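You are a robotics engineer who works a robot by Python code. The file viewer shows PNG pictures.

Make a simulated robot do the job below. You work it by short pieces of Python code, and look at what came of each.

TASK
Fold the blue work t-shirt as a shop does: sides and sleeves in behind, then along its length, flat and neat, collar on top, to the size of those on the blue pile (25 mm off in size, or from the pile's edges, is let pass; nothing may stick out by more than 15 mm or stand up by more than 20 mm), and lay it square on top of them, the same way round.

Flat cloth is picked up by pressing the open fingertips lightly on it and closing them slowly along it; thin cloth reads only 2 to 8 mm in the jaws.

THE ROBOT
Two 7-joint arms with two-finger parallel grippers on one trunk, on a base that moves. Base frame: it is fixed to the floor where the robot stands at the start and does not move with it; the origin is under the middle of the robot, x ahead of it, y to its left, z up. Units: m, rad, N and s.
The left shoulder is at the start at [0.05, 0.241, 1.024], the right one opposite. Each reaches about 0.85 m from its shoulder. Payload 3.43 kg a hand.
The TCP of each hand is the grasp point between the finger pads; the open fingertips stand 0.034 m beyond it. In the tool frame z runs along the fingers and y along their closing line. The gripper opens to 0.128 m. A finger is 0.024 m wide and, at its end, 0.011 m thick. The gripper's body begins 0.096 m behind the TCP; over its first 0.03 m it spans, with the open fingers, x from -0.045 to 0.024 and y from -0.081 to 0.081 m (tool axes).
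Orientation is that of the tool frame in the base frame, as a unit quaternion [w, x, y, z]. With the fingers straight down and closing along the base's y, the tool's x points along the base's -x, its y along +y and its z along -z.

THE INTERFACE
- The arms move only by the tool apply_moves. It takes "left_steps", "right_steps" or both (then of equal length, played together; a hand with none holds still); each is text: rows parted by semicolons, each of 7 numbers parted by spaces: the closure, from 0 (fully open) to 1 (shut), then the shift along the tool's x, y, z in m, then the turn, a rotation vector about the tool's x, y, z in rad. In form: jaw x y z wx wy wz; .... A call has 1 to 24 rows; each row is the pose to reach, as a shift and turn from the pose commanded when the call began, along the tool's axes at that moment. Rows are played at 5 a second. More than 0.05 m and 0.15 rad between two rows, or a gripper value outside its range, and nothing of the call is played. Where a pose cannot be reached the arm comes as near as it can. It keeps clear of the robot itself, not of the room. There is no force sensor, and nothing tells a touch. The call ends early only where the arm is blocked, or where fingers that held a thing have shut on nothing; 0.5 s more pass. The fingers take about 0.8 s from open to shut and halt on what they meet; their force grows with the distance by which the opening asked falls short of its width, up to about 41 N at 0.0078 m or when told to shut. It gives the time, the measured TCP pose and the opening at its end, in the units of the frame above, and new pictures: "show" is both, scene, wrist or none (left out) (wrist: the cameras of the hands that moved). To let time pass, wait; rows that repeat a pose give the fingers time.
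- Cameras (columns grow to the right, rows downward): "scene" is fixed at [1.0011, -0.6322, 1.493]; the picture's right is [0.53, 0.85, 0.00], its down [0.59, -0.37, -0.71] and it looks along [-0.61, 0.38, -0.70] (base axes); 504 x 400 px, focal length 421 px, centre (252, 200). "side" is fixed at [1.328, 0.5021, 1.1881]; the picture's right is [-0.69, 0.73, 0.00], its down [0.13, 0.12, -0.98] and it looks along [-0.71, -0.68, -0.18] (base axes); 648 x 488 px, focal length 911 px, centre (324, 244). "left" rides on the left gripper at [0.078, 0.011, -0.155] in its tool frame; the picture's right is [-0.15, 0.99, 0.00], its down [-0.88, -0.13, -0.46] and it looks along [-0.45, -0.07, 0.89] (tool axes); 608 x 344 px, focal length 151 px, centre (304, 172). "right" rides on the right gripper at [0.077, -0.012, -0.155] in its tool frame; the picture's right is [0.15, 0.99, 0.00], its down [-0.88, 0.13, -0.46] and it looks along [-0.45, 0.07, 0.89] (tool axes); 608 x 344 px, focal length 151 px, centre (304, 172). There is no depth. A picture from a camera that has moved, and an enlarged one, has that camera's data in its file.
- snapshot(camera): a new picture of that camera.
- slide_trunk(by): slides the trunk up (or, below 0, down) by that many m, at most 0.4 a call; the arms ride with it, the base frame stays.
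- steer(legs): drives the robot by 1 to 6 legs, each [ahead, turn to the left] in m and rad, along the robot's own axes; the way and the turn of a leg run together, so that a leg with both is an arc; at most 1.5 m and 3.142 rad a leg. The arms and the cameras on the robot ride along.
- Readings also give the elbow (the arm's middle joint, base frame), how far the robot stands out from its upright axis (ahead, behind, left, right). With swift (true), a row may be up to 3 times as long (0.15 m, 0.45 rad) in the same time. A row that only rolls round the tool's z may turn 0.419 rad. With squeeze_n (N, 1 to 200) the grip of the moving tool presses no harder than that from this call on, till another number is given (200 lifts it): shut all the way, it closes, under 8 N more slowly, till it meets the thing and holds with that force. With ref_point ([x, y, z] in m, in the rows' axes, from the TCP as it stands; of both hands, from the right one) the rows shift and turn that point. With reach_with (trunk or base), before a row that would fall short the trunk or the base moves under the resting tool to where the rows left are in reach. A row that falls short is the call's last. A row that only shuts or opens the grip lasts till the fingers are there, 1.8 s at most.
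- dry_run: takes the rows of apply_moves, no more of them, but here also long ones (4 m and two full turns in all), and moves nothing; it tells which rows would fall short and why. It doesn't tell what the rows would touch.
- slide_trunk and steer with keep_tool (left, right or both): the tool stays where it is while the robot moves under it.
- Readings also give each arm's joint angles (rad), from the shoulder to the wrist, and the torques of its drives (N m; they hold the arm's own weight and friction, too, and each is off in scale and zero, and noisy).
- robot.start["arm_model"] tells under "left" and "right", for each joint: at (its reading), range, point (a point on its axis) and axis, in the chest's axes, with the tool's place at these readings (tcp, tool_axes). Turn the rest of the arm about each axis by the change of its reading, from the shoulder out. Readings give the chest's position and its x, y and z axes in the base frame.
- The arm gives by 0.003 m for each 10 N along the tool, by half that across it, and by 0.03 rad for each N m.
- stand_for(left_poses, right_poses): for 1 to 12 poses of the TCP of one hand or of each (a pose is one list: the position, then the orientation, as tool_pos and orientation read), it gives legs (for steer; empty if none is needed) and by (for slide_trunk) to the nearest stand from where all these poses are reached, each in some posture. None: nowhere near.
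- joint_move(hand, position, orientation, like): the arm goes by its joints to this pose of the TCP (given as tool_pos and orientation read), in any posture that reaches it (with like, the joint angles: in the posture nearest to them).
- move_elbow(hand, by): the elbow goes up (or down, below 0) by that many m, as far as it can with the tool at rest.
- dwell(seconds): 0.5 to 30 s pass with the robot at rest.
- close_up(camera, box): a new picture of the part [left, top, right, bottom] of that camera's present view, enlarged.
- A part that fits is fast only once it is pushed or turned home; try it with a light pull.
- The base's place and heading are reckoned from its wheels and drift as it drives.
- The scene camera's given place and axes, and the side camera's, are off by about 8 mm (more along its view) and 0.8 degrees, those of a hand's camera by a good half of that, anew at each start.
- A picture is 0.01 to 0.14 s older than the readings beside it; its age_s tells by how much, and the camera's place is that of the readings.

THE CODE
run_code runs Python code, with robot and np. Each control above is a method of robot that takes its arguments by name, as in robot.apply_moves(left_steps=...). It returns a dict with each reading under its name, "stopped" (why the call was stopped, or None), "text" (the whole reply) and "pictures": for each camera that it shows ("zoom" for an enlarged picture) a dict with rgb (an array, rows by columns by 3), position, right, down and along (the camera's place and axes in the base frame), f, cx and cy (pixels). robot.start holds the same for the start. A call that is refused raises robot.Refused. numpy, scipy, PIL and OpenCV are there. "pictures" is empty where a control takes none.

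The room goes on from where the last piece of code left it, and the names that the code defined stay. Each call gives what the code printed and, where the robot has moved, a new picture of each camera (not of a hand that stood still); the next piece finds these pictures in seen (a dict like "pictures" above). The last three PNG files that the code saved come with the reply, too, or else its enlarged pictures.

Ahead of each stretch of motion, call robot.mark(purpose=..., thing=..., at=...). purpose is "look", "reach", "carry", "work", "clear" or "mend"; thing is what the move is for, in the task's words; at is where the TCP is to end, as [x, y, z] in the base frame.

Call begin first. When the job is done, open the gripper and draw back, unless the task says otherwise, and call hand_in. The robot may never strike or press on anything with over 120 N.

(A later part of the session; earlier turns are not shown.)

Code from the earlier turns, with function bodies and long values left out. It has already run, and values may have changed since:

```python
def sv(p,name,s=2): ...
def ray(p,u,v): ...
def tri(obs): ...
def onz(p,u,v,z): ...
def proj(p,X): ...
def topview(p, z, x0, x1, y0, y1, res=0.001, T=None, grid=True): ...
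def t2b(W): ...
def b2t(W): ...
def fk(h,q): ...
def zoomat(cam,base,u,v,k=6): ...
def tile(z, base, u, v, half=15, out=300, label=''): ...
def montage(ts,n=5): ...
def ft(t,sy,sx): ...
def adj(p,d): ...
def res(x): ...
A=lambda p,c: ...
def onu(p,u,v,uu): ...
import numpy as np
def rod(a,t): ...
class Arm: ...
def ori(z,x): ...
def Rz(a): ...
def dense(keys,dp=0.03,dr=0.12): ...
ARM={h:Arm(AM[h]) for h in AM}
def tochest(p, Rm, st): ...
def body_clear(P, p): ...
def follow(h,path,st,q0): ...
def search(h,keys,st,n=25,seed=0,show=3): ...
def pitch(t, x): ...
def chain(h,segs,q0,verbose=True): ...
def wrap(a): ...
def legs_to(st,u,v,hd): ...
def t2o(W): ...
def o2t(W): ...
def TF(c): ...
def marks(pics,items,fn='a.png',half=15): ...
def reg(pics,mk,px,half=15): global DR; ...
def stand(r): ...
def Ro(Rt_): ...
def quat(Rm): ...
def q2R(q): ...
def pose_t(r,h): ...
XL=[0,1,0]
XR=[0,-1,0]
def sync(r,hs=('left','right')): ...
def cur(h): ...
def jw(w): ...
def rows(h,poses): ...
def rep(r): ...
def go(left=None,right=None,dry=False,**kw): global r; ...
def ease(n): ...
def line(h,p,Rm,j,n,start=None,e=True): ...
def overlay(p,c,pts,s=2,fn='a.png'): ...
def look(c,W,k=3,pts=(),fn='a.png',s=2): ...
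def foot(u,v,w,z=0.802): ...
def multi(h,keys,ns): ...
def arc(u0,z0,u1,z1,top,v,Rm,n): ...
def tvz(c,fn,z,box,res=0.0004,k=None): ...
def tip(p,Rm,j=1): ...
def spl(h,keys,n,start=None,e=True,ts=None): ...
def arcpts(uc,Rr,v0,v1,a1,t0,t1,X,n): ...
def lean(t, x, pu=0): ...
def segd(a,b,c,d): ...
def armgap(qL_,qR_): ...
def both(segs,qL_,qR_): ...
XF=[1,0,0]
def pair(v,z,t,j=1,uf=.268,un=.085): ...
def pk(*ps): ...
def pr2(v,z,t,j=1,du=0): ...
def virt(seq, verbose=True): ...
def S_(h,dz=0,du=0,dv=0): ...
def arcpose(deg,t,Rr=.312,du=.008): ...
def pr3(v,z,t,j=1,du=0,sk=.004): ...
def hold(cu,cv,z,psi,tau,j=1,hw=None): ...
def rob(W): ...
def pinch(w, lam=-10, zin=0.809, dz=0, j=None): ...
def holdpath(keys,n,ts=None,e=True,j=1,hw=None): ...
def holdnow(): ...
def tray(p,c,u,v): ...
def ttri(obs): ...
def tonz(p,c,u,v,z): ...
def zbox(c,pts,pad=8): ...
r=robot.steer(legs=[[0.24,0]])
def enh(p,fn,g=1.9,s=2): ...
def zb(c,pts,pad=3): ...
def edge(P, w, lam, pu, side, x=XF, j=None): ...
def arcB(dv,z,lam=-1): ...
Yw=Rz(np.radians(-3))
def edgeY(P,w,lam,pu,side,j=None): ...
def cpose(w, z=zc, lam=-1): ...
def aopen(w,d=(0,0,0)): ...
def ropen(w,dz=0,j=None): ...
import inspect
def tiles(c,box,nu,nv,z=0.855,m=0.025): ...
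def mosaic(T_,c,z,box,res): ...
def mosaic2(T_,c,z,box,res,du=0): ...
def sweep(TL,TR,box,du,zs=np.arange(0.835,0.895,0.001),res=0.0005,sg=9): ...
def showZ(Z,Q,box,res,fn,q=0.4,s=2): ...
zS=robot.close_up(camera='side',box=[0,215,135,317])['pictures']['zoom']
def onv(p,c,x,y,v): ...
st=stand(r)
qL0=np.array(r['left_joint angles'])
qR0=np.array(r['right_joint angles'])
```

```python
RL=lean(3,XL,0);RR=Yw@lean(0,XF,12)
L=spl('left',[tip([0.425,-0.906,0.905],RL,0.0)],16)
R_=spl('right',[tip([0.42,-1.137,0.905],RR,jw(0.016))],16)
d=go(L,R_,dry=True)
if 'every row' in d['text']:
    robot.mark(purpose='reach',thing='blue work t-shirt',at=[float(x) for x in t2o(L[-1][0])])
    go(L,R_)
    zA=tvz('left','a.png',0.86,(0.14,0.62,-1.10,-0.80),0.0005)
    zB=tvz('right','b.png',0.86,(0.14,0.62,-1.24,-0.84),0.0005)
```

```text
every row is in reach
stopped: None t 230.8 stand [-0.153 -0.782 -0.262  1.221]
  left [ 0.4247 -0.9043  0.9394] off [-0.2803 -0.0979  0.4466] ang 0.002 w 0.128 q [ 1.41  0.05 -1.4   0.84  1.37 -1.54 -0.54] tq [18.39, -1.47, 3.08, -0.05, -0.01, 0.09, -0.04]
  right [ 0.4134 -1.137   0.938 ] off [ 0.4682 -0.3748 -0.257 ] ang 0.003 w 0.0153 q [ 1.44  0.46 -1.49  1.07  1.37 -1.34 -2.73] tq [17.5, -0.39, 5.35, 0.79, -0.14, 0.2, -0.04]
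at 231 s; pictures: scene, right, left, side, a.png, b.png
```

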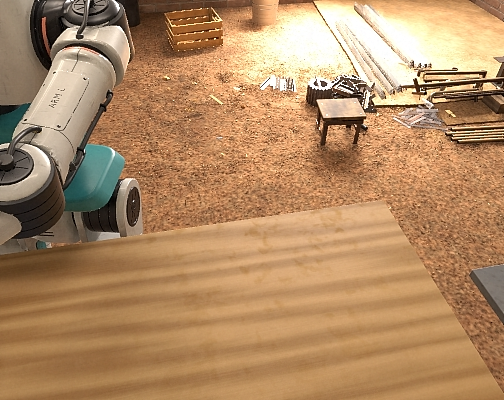

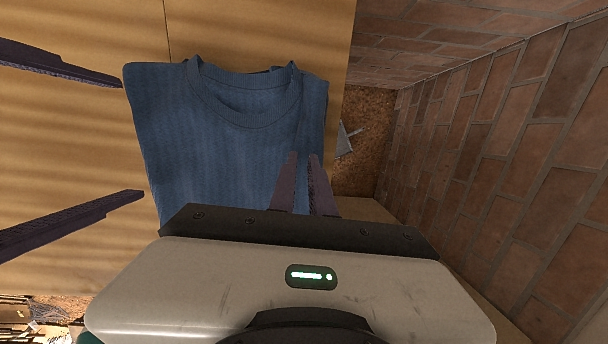

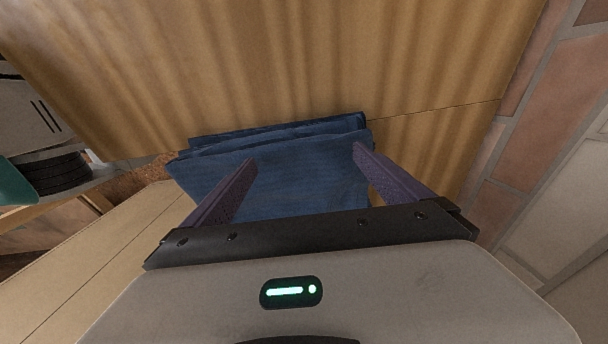

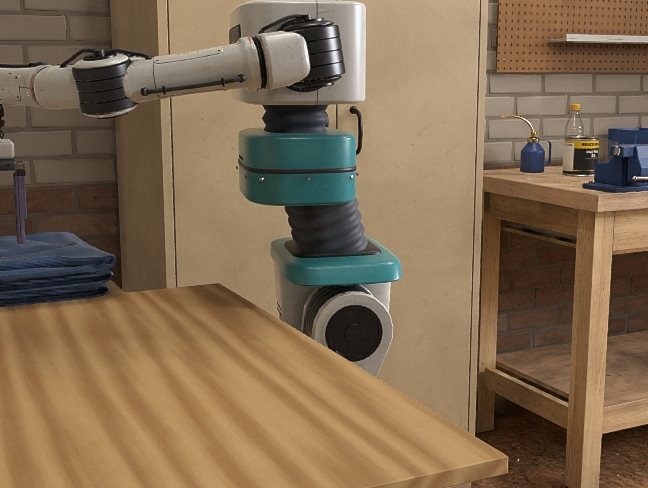

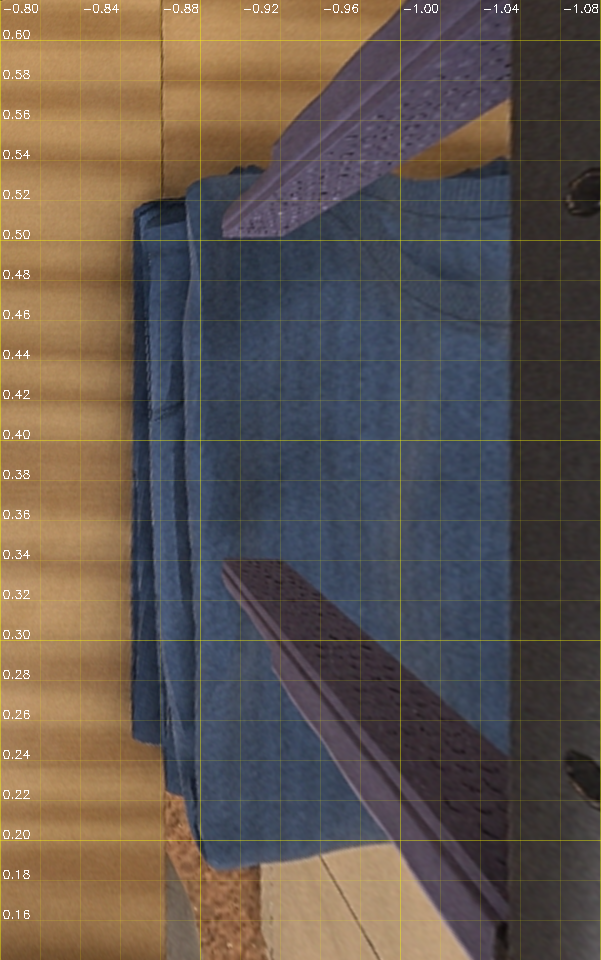

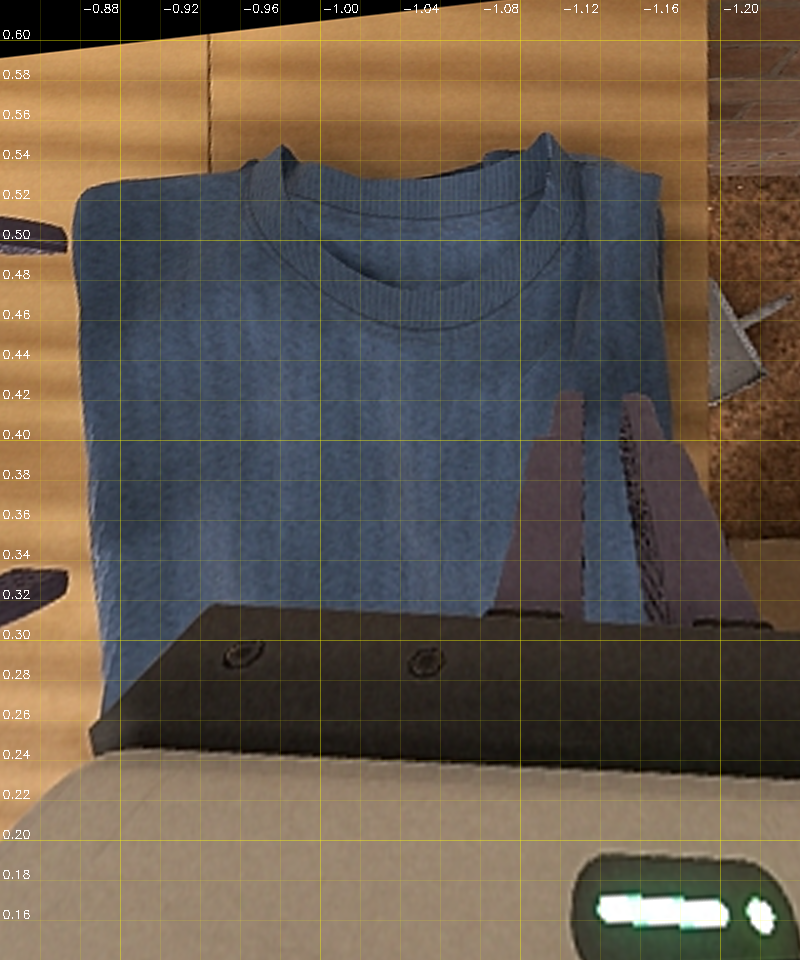

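```python
z1=zb('left',[[0.36,-0.86,0.86],[0.54,-0.86,0.86],[0.36,-0.93,0.86],[0.54,-0.93,0.86]]);enh(z1,'a.png',2.0)
z2=zb('left',[[0.18,-0.86,0.86],[0.37,-0.86,0.86],[0.18,-0.93,0.86],[0.37,-0.93,0.86]]);enh(z2,'b.png',2.0)
print(tray(z1,'left',0,0)[0])
```

```text
[ 0.4355 -0.8218  1.0872]
at 231 s; pictures: a.png, b.png
```

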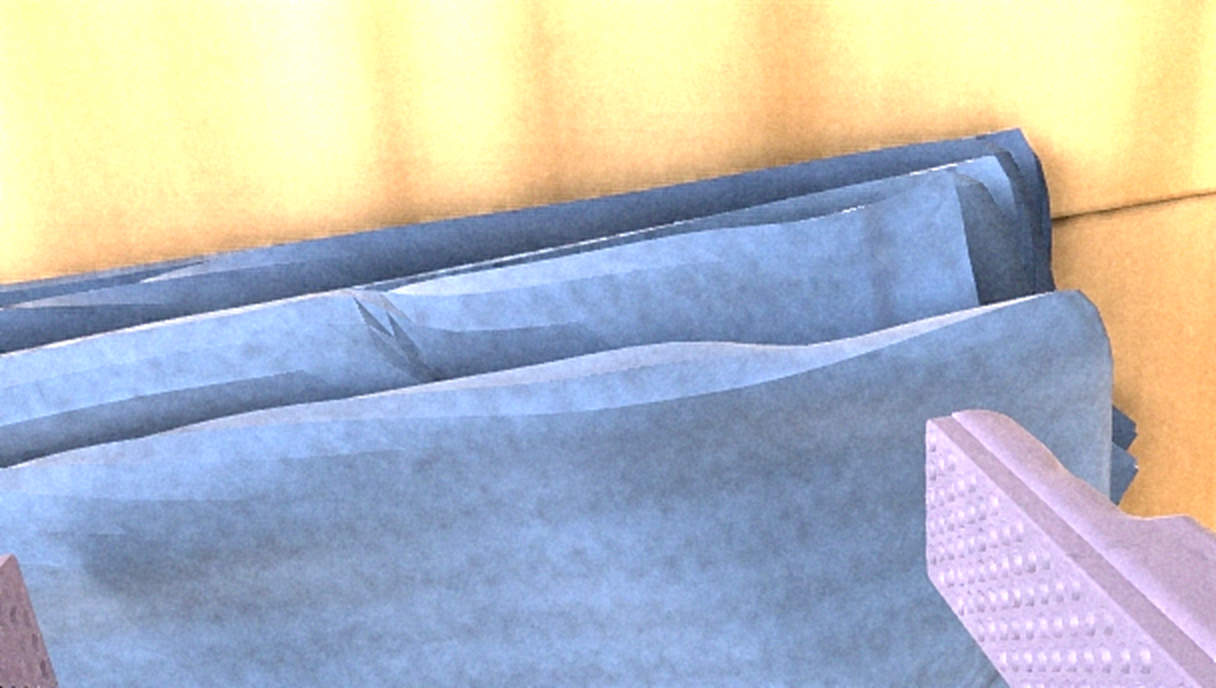

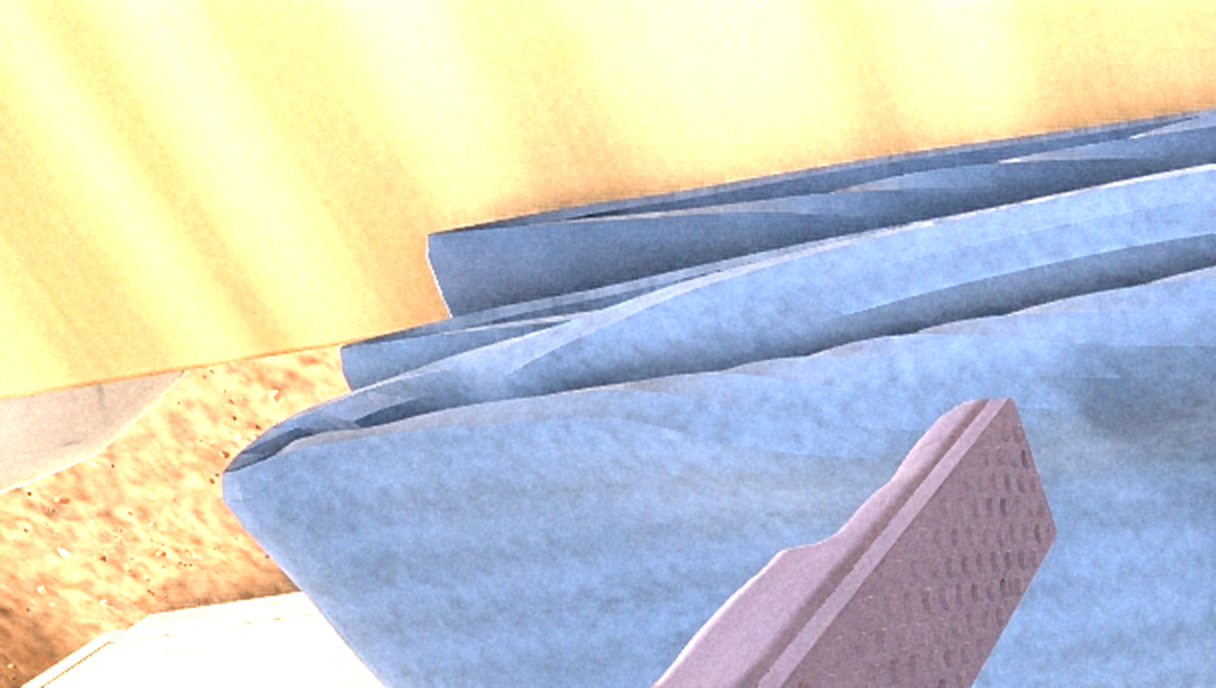

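```python
L=spl('left',[tip([0.427,-0.904,0.8515],RL,0.0)],6)
R_=spl('right',[tip([0.42,-1.137,0.855],RR,jw(0.016))],6)
robot.mark(purpose='work',thing='blue work t-shirt',at=[float(x) for x in t2o(L[-1][0])])
go(L,R_)
zA=tvz('left','a.png',0.855,(0.14,0.62,-1.10,-0.80),0.0005)
zB=tvz('right','b.png',0.855,(0.24,0.60,-1.24,-0.84),0.0005)
zS=robot.close_up(camera='side',box=[0,215,135,317])['pictures']['zoom'];enh(zS,'s.png',2.0)
```

```text
stopped: None t 232.4 stand [-0.154 -0.782 -0.262  1.221]
  left [ 0.4266 -0.9024  0.888 ] off [-0.4415 -0.2035  2.5466] ang 0.001 w 0.128 q [ 1.33  0.02 -1.41  0.76  1.33 -1.46 -0.59] tq [15.15, -1.07, 2.15, -0.26, -0.11, 0.16, 0.08]
  right [ 0.4132 -1.1369  0.8907] off [ 0.3026 -0.2246  2.443 ] ang 0.004 w 0.0151 q [ 1.35  0.44 -1.5   1.02  1.33 -1.25 -2.75] tq [14.21, -0.14, 4.03, 0.95, -0.06, 0.17, -0.04]
at 232 s; pictures: scene, right, left, side, a.png, b.png, s.png
```

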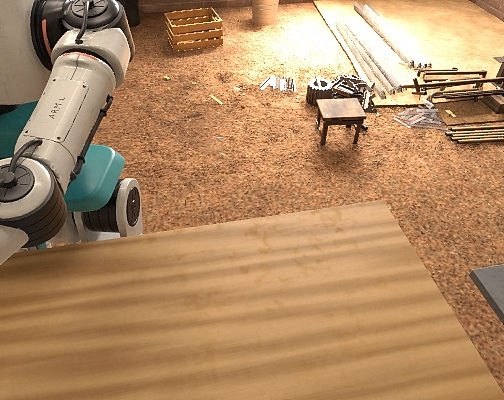

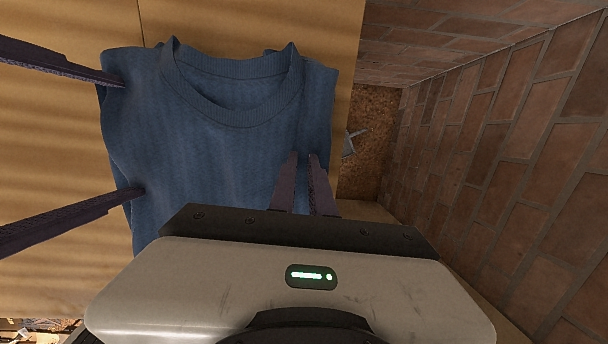

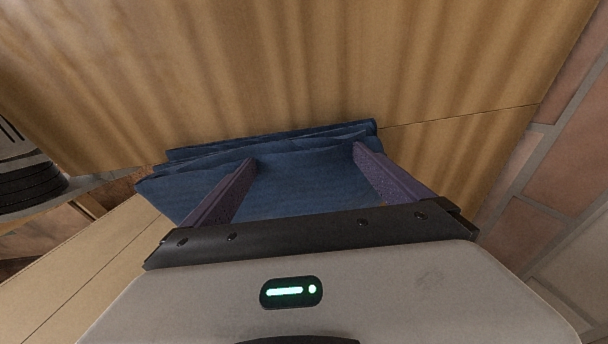

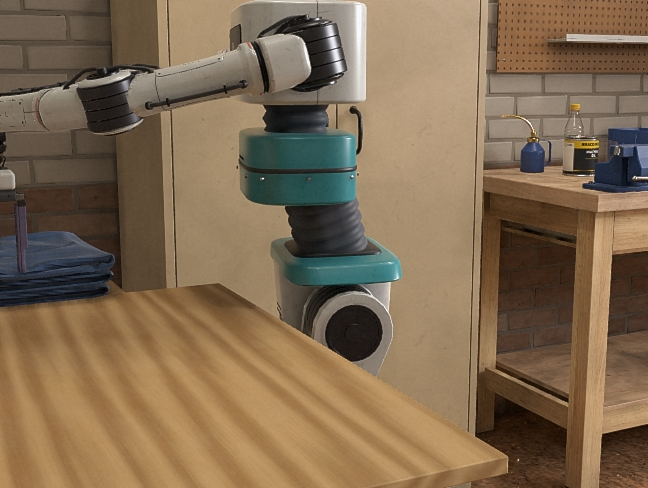

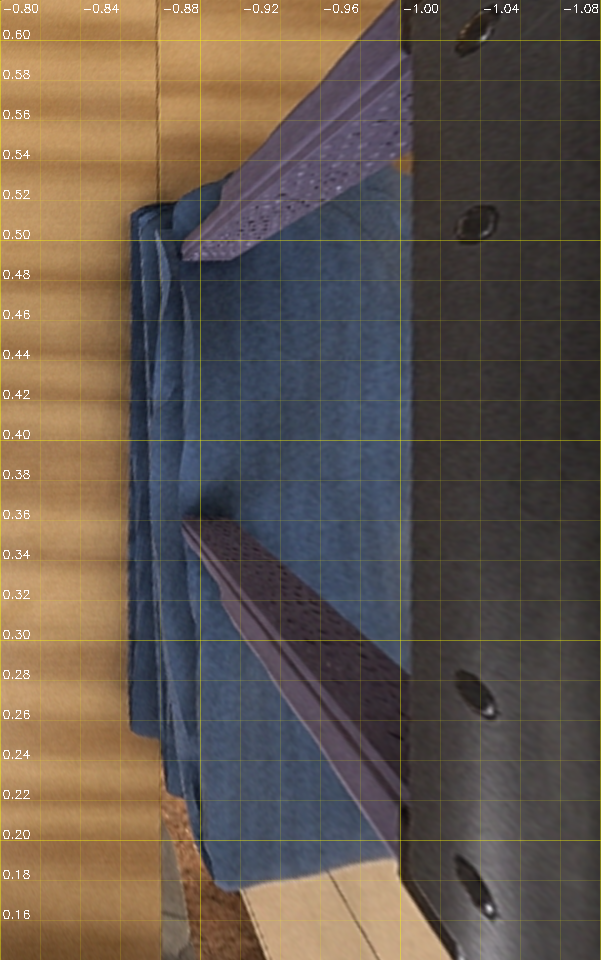

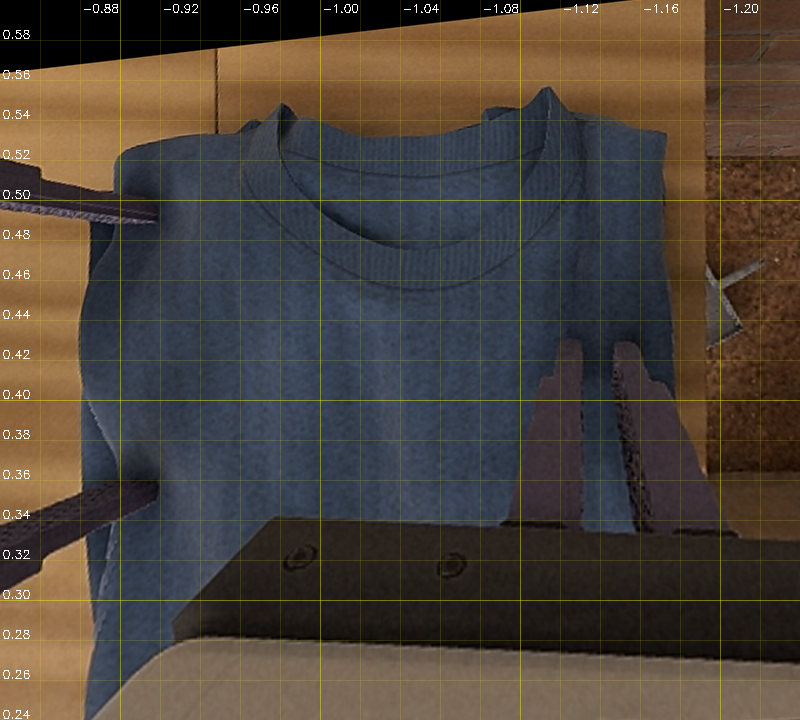

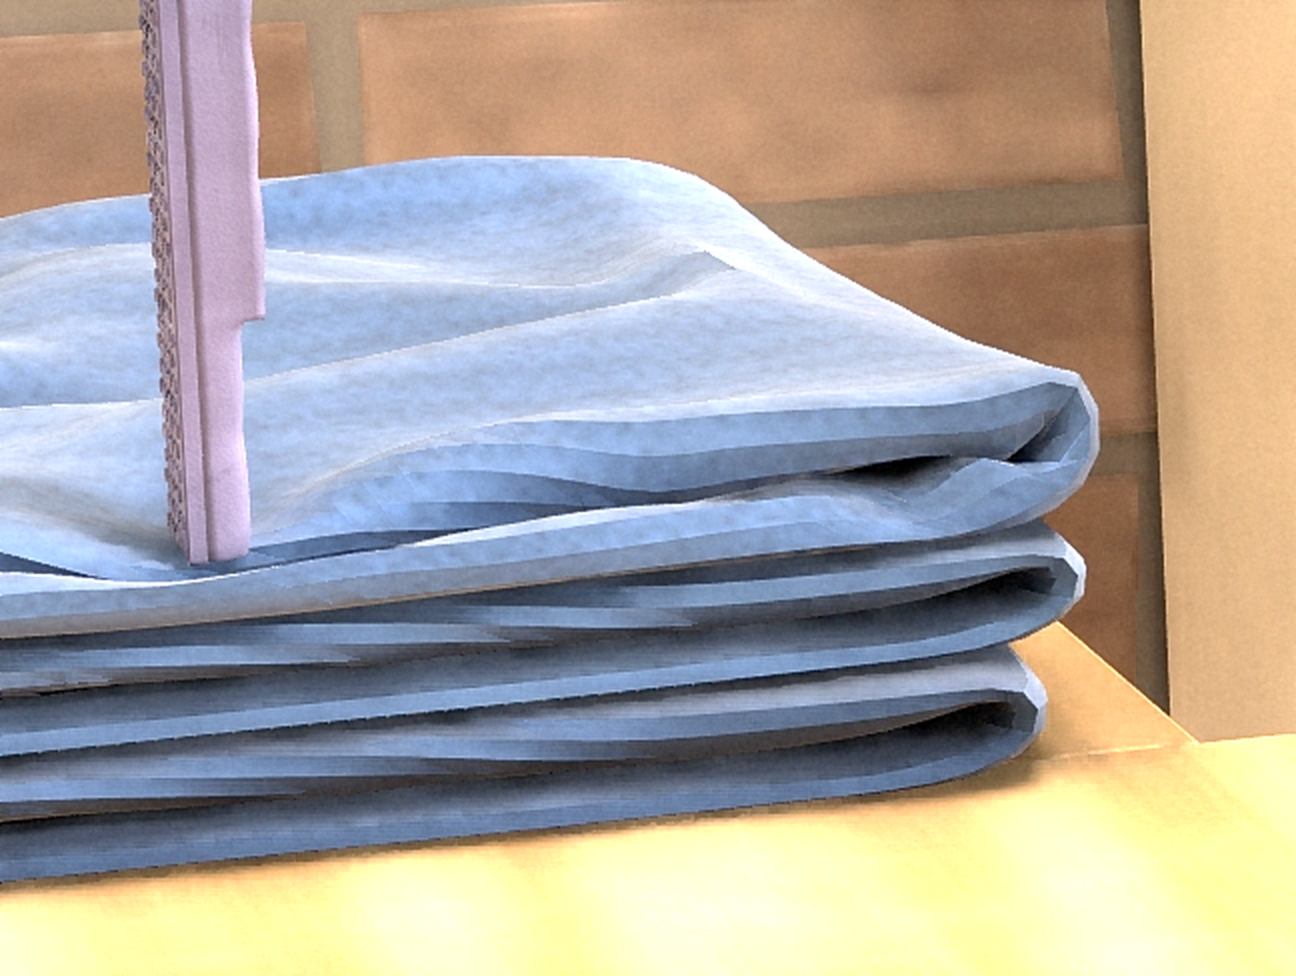

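```python
L=spl('left',[tip([0.427,-0.896,0.852],RL,0.0)],5)
R_=spl('right',[tip([0.42,-1.132,0.8555],RR,jw(0.016))],5)
robot.mark(purpose='work',thing='blue work t-shirt',at=[float(x) for x in t2o(L[-1][0])])
go(L,R_)
zA=tvz('left','a.png',0.855,(0.14,0.62,-1.10,-0.80),0.0005)
zB=tvz('right','b.png',0.855,(0.24,0.60,-1.24,-0.84),0.0005)
```

```text
stopped: None t 233.9 stand [-0.154 -0.782 -0.262  1.221]
  left [ 0.4268 -0.8955  0.888 ] off [-0.2422 -1.2601  2.0466] ang 0.005 w 0.128 q [ 1.32  0.06 -1.41  0.81  1.32 -1.46 -0.58] tq [15.84, -0.75, 2.44, -0.55, -0.19, -0.18, -0.05]
  right [ 0.4132 -1.1338  0.8909] off [ 0.2778 -2.123   2.143 ] ang 0.006 w 0.015 q [ 1.35  0.44 -1.5   1.03  1.32 -1.26 -2.73] tq [15.0, -1.05, 4.4, 1.44, 0.36, 0.23, 0.0]
at 235 s; pictures: scene, right, left, side, a.png, b.png
```

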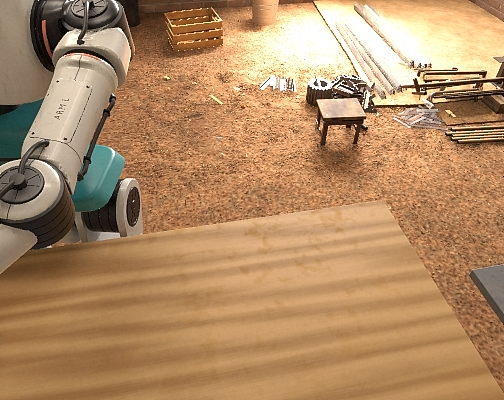

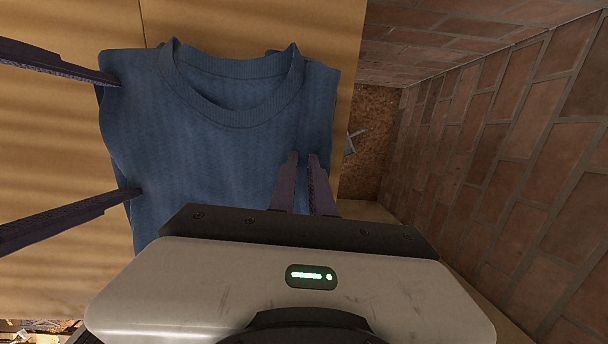

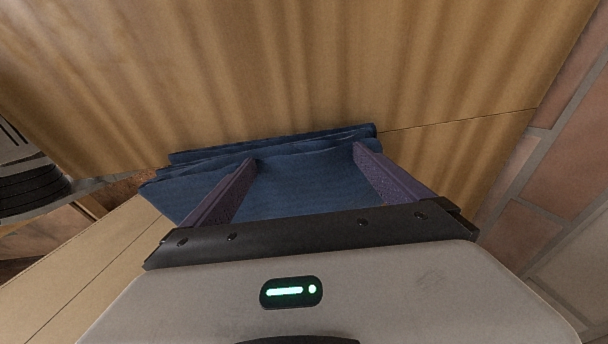

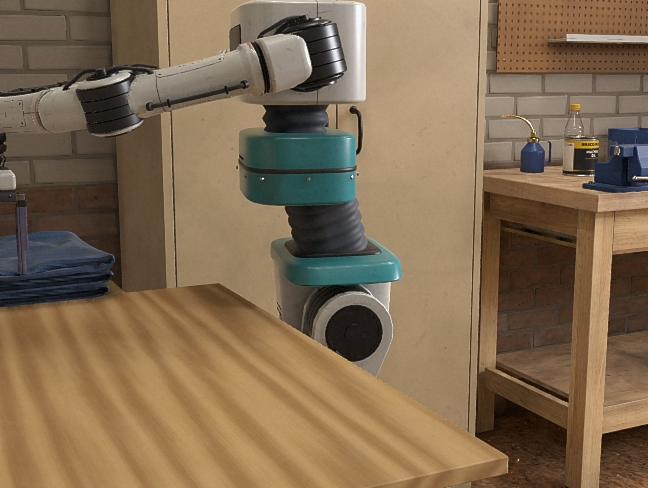

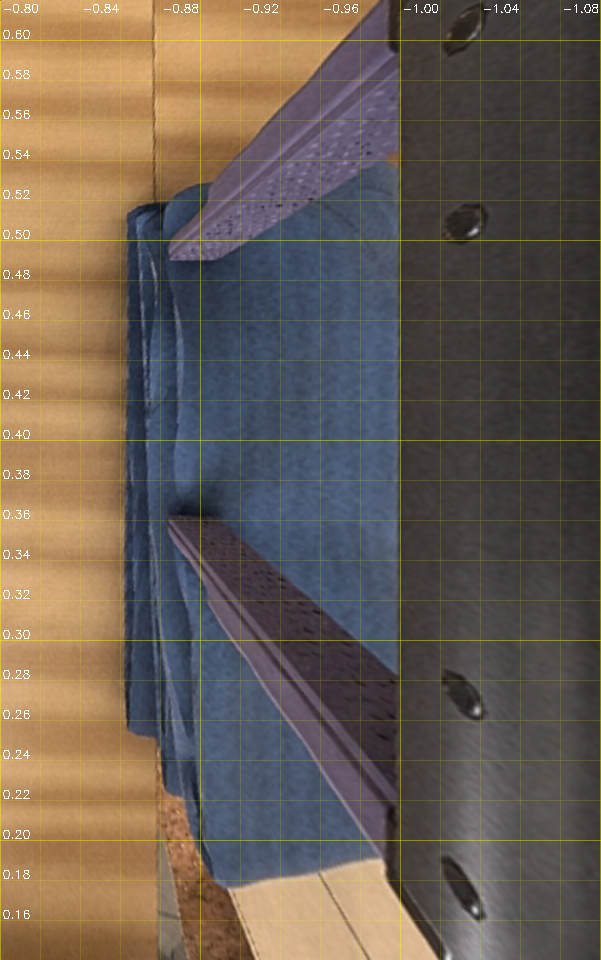

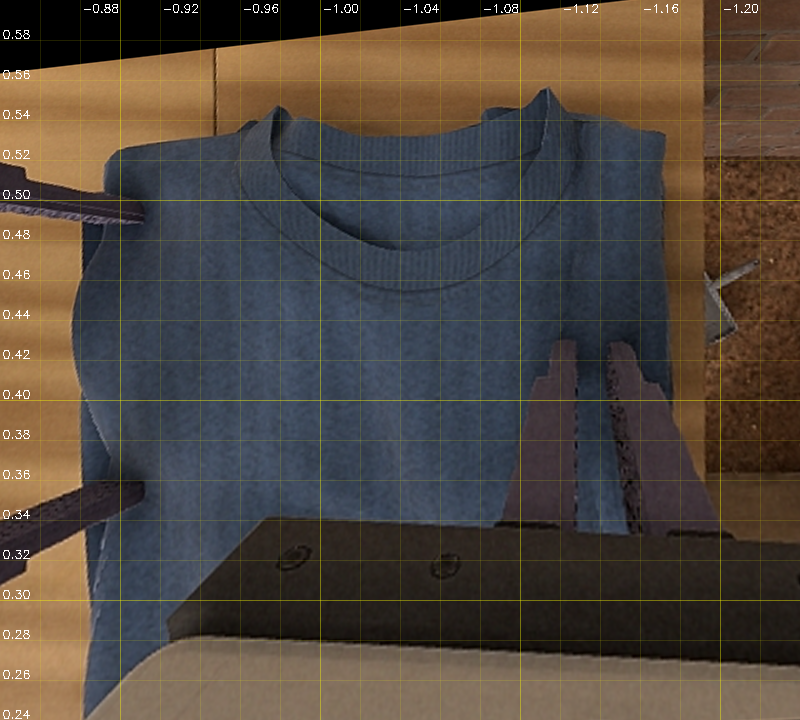

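```python
L=spl('left',[tip([0.427,-0.895,0.858],RL,0.0),tip([0.425,-0.897,0.905],RL,0.0)],7,ts=[0,0.4,1])
R_=spl('right',[tip([0.42,-1.131,0.872],RR,jw(0.016)),tip([0.42,-1.134,0.905],RR,jw(0.016))],7,ts=[0,0.4,1])
robot.mark(purpose='clear',thing='blue work t-shirt',at=[float(x) for x in t2o(L[-1][0])])
go(L,R_)
zA=tvz('left','a.png',0.86,(0.14,0.62,-1.10,-0.80),0.0005)
zB=tvz('right','b.png',0.86,(0.14,0.62,-1.24,-0.84),0.0005)
zS=robot.close_up(camera='side',box=[0,215,135,317])['pictures']['zoom'];enh(zS,'s.png',2.0)
```

```text
stopped: None t 236.9 stand [-0.153 -0.782 -0.262  1.221]
  left [ 0.4255 -0.8948  0.9394] off [0.5206 0.4394 0.4466] ang 0.003 w 0.128 q [ 1.4   0.09 -1.37  0.88  1.34 -1.56 -0.54] tq [17.81, -1.61, 3.83, -0.16, 0.01, -0.03, -0.01]
  right [ 0.4132 -1.1344  0.9379] off [ 0.3086 -0.7547 -0.357 ] ang 0.003 w 0.0153 q [ 1.42  0.46 -1.47  1.08  1.35 -1.35 -2.73] tq [17.59, -0.38, 5.67, 0.66, -0.07, 0.16, -0.07]
at 237 s; pictures: scene, right, left, side, a.png, b.png, s.png
```

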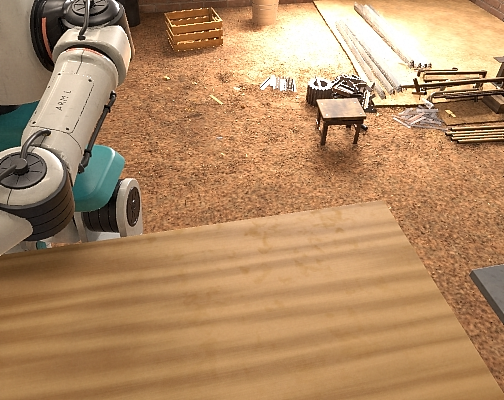

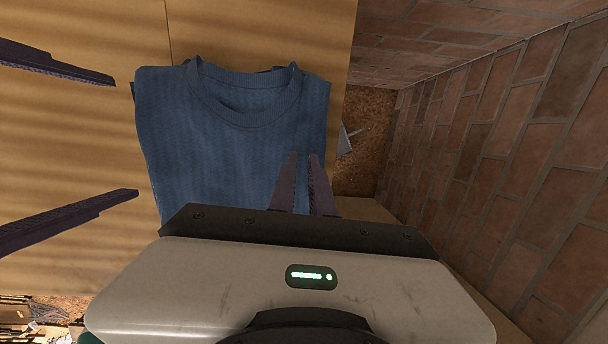

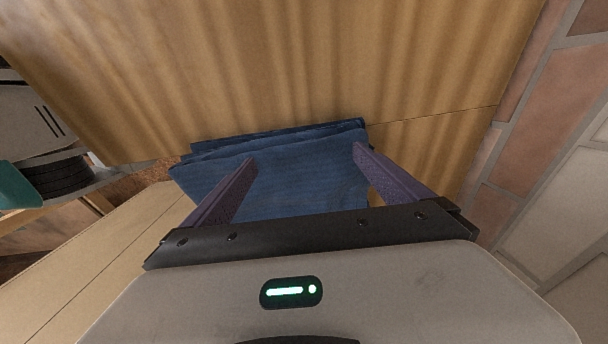

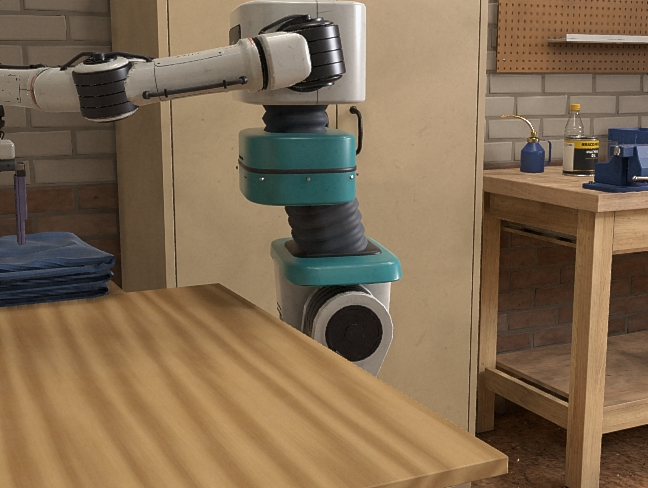

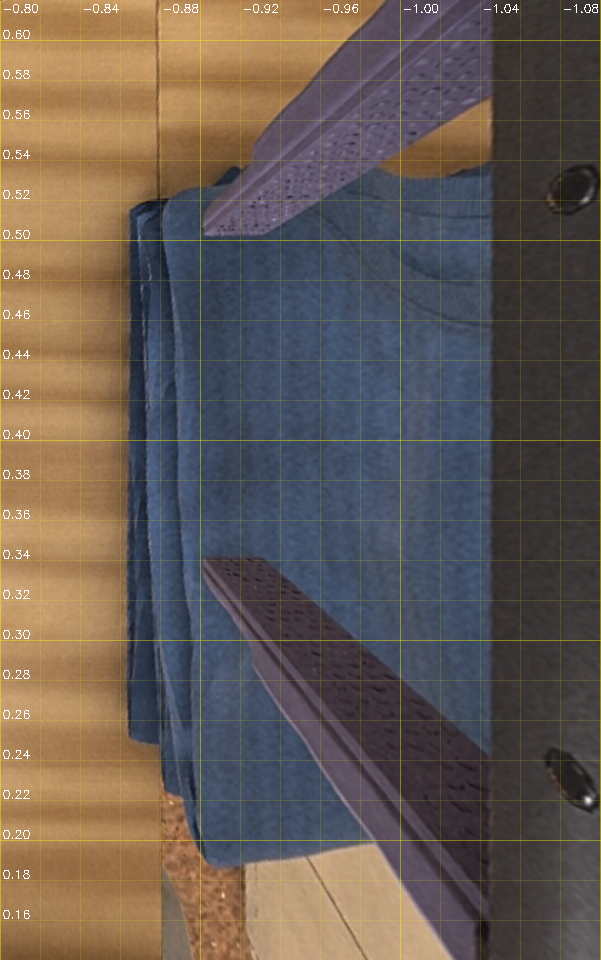

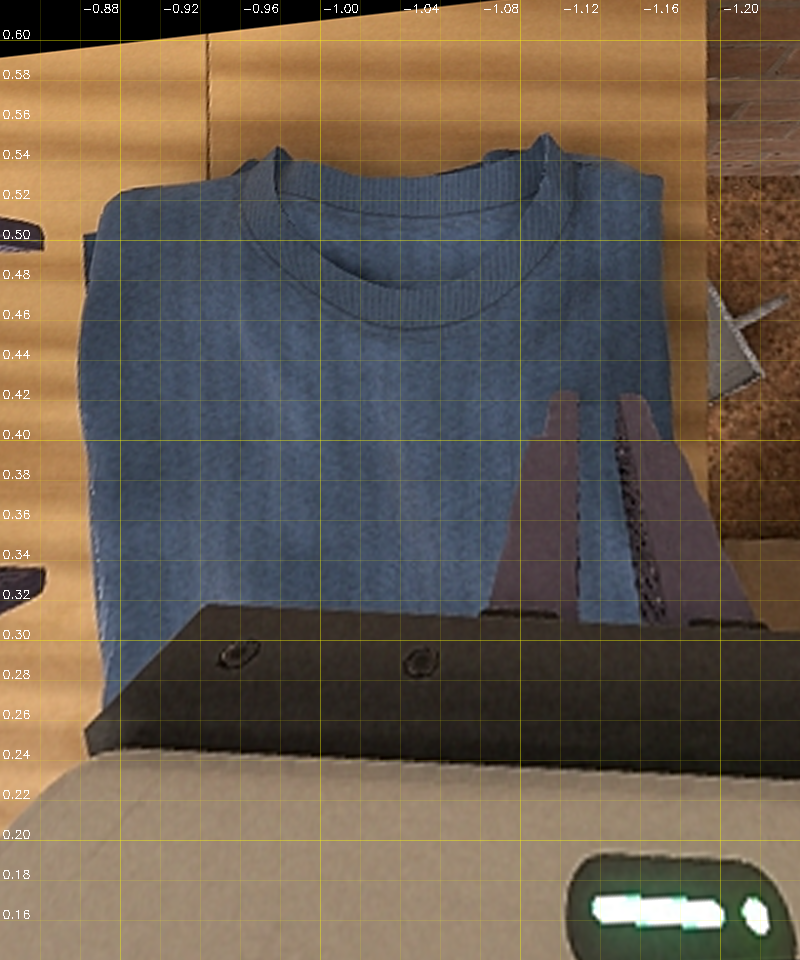

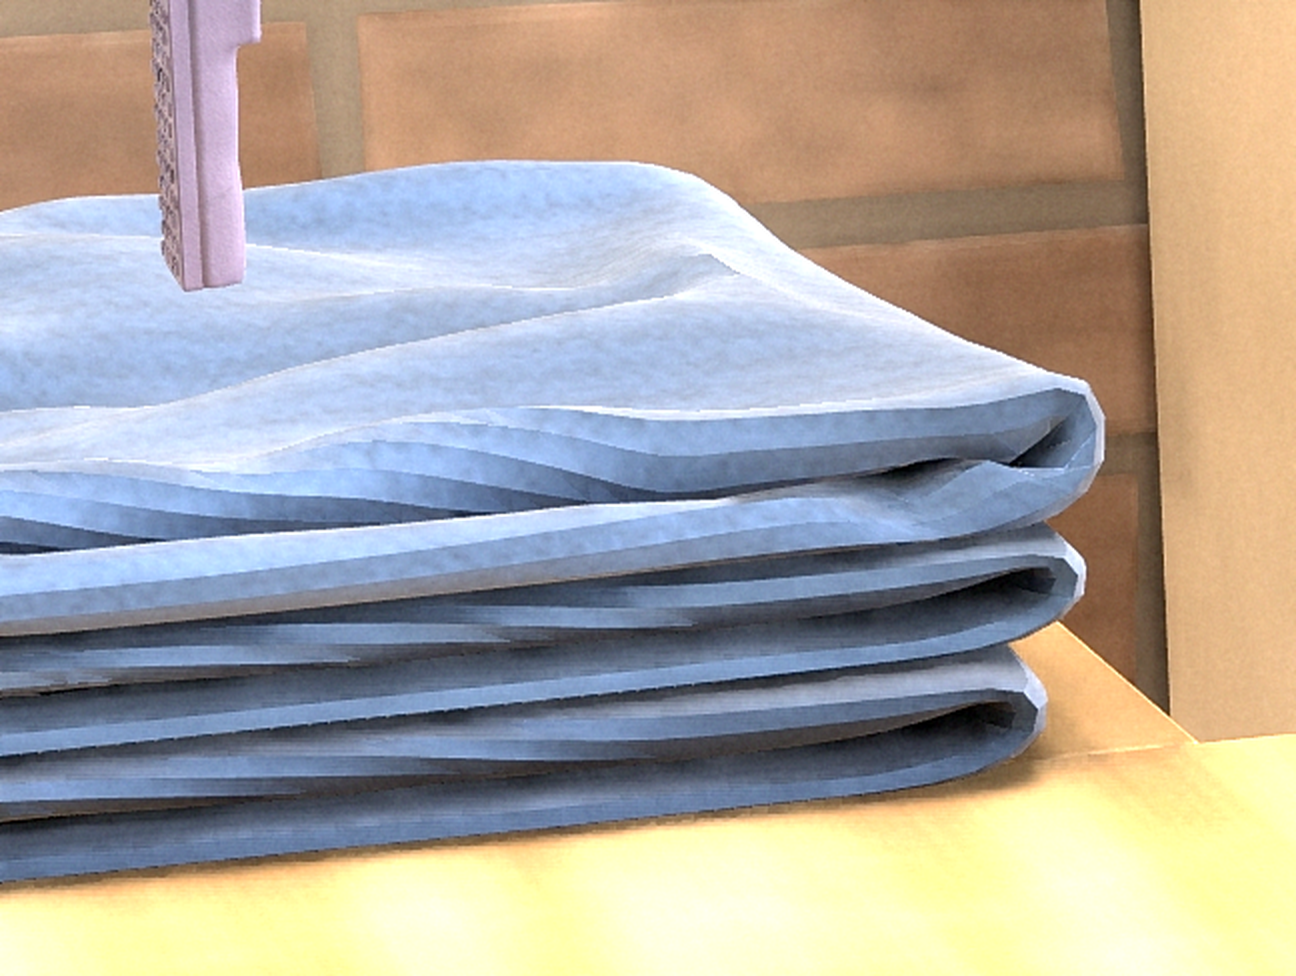

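```python
st=stand(r);qL0=np.array(r['left_joint angles']);qR0=np.array(r['right_joint angles'])
print([k for k in r if 'elbow' in k]);print([o2t(np.array(r[k])) for k in r if 'elbow' in k])
def elb(h,q,st):
    f=ARM[h].fk(q);return (Rz(st[2])@np.array(f[2])[3]+[st[0],st[1],st[3]]).round(3)
print(elb('right',qR0,st),elb('left',qL0,st))
for P,pu in(([0.33,-1.14,0.86],5),([0.25,-1.12,0.86],0),([0.25,-1.12,0.86],10),([0.25,-1.12,0.86],-10),([0.28,-1.12,1.0],0),([0.28,-1.08,1.0],10)):
    Rm=Yw@lean(0,XF,pu)
    path=[p[:2] for p in spl('right',[tip(P,Rm,0.9)],20,e=False)]
    o=follow('right',path,st,qR0);print(P,pu,len(o[3]),'e%.3f mg%.2f cl%.3f'%o[:3],o[3][-1].round(2),elb('right',o[3][-1],st))
```

```text
['left_elbow', 'right_elbow']
[array([ 0.2555, -0.6343,  1.171 ]), array([ 0.0762, -1.2167,  1.181 ])]
[ 0.076 -1.216  1.181] [ 0.255 -0.634  1.171]
[0.33, -1.14, 0.86] 5 20 e0.000 mg0.29 cl0.157 [ 1.44  0.65 -1.65  1.38  1.45 -1.31 -2.59] [ 0.037 -1.259  1.185]
[0.25, -1.12, 0.86] 0 20 e0.000 mg0.30 cl0.158 [ 1.45  0.78 -1.69  1.68  1.46 -1.38 -2.43] [ 0.005 -1.284  1.19 ]
[0.25, -1.12, 0.86] 10 20 e0.000 mg0.31 cl0.159 [ 1.41  0.89 -1.67  1.88  1.27 -1.26 -2.31] [-0.027 -1.302  1.185]
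[0.25, -1.12, 0.86] -10 20 e0.000 mg0.29 cl0.157 [ 1.47  0.65 -1.72  1.45  1.61 -1.5  -2.55] [ 0.037 -1.26   1.192]
[0.28, -1.12, 1.0] 0 20 e0.000 mg0.30 cl0.158 [ 1.77  0.71 -1.7   1.57  1.72 -1.57 -2.5 ] [ 0.02  -1.271  1.267]
[0.28, -1.08, 1.0] 10 20 e0.000 mg0.31 cl0.159 [ 1.75  0.75 -1.65  1.82  1.57 -1.46 -2.28] [ 0.01  -1.28   1.262]
at 237 s; pictures: none, as the robot has not moved
```

```python
RR2=Yw@lean(0,XF,-3)
L=spl('left',[tip([0.362,-0.903,0.90],RL,0.0)],8)
R_=spl('right',[tip([0.335,-1.138,0.905],RR2,jw(0.03))],8)
d=go(L,R_,dry=True)
if 'every row' in d['text']:
    robot.mark(purpose='reach',thing='blue work t-shirt',at=[float(x) for x in t2o(L[-1][0])])
    go(L,R_);print(o2t(np.array(r['right_elbow'])))
    zA=tvz('left','a.png',0.86,(0.14,0.62,-1.10,-0.80),0.0005)
    zB=tvz('right','b.png',0.865,(0.14,0.58,-1.24,-0.84),0.0005);print(tray(zB,'right',0,0)[0])
    z1=zb('right',[[0.17,-1.0,0.86],[0.36,-1.0,0.86],[0.17,-1.21,0.86],[0.36,-1.21,0.86]]);enh(z1,'c.png',2.0)
```

```text
every row is in reach
stopped: None t 239.0 stand [-0.153 -0.782 -0.262  1.222]
  left [ 0.3619 -0.9012  0.9344] off [-0.0548 -0.0199  0.4466] ang 0.003 w 0.128 q [ 1.36  0.18 -1.4   1.22  1.34 -1.57 -0.29] tq [16.88, -0.95, 4.54, -0.65, 0.14, 0.01, -0.07]
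  right [ 0.3376 -1.1382  0.9382] off [ 0.8336 -0.1421 -0.7534] ang 0.004 w 0.0293 q [ 1.44  0.52 -1.49  1.16  1.49 -1.58 -2.71] tq [16.23, 0.17, 5.66, 0.53, 0.06, -0.22, -0.03]
[ 0.064  -1.2322  1.186 ]
[ 0.426  -1.1338  1.0936]
at 239 s; pictures: scene, right, left, side, a.png, b.png, c.png
```

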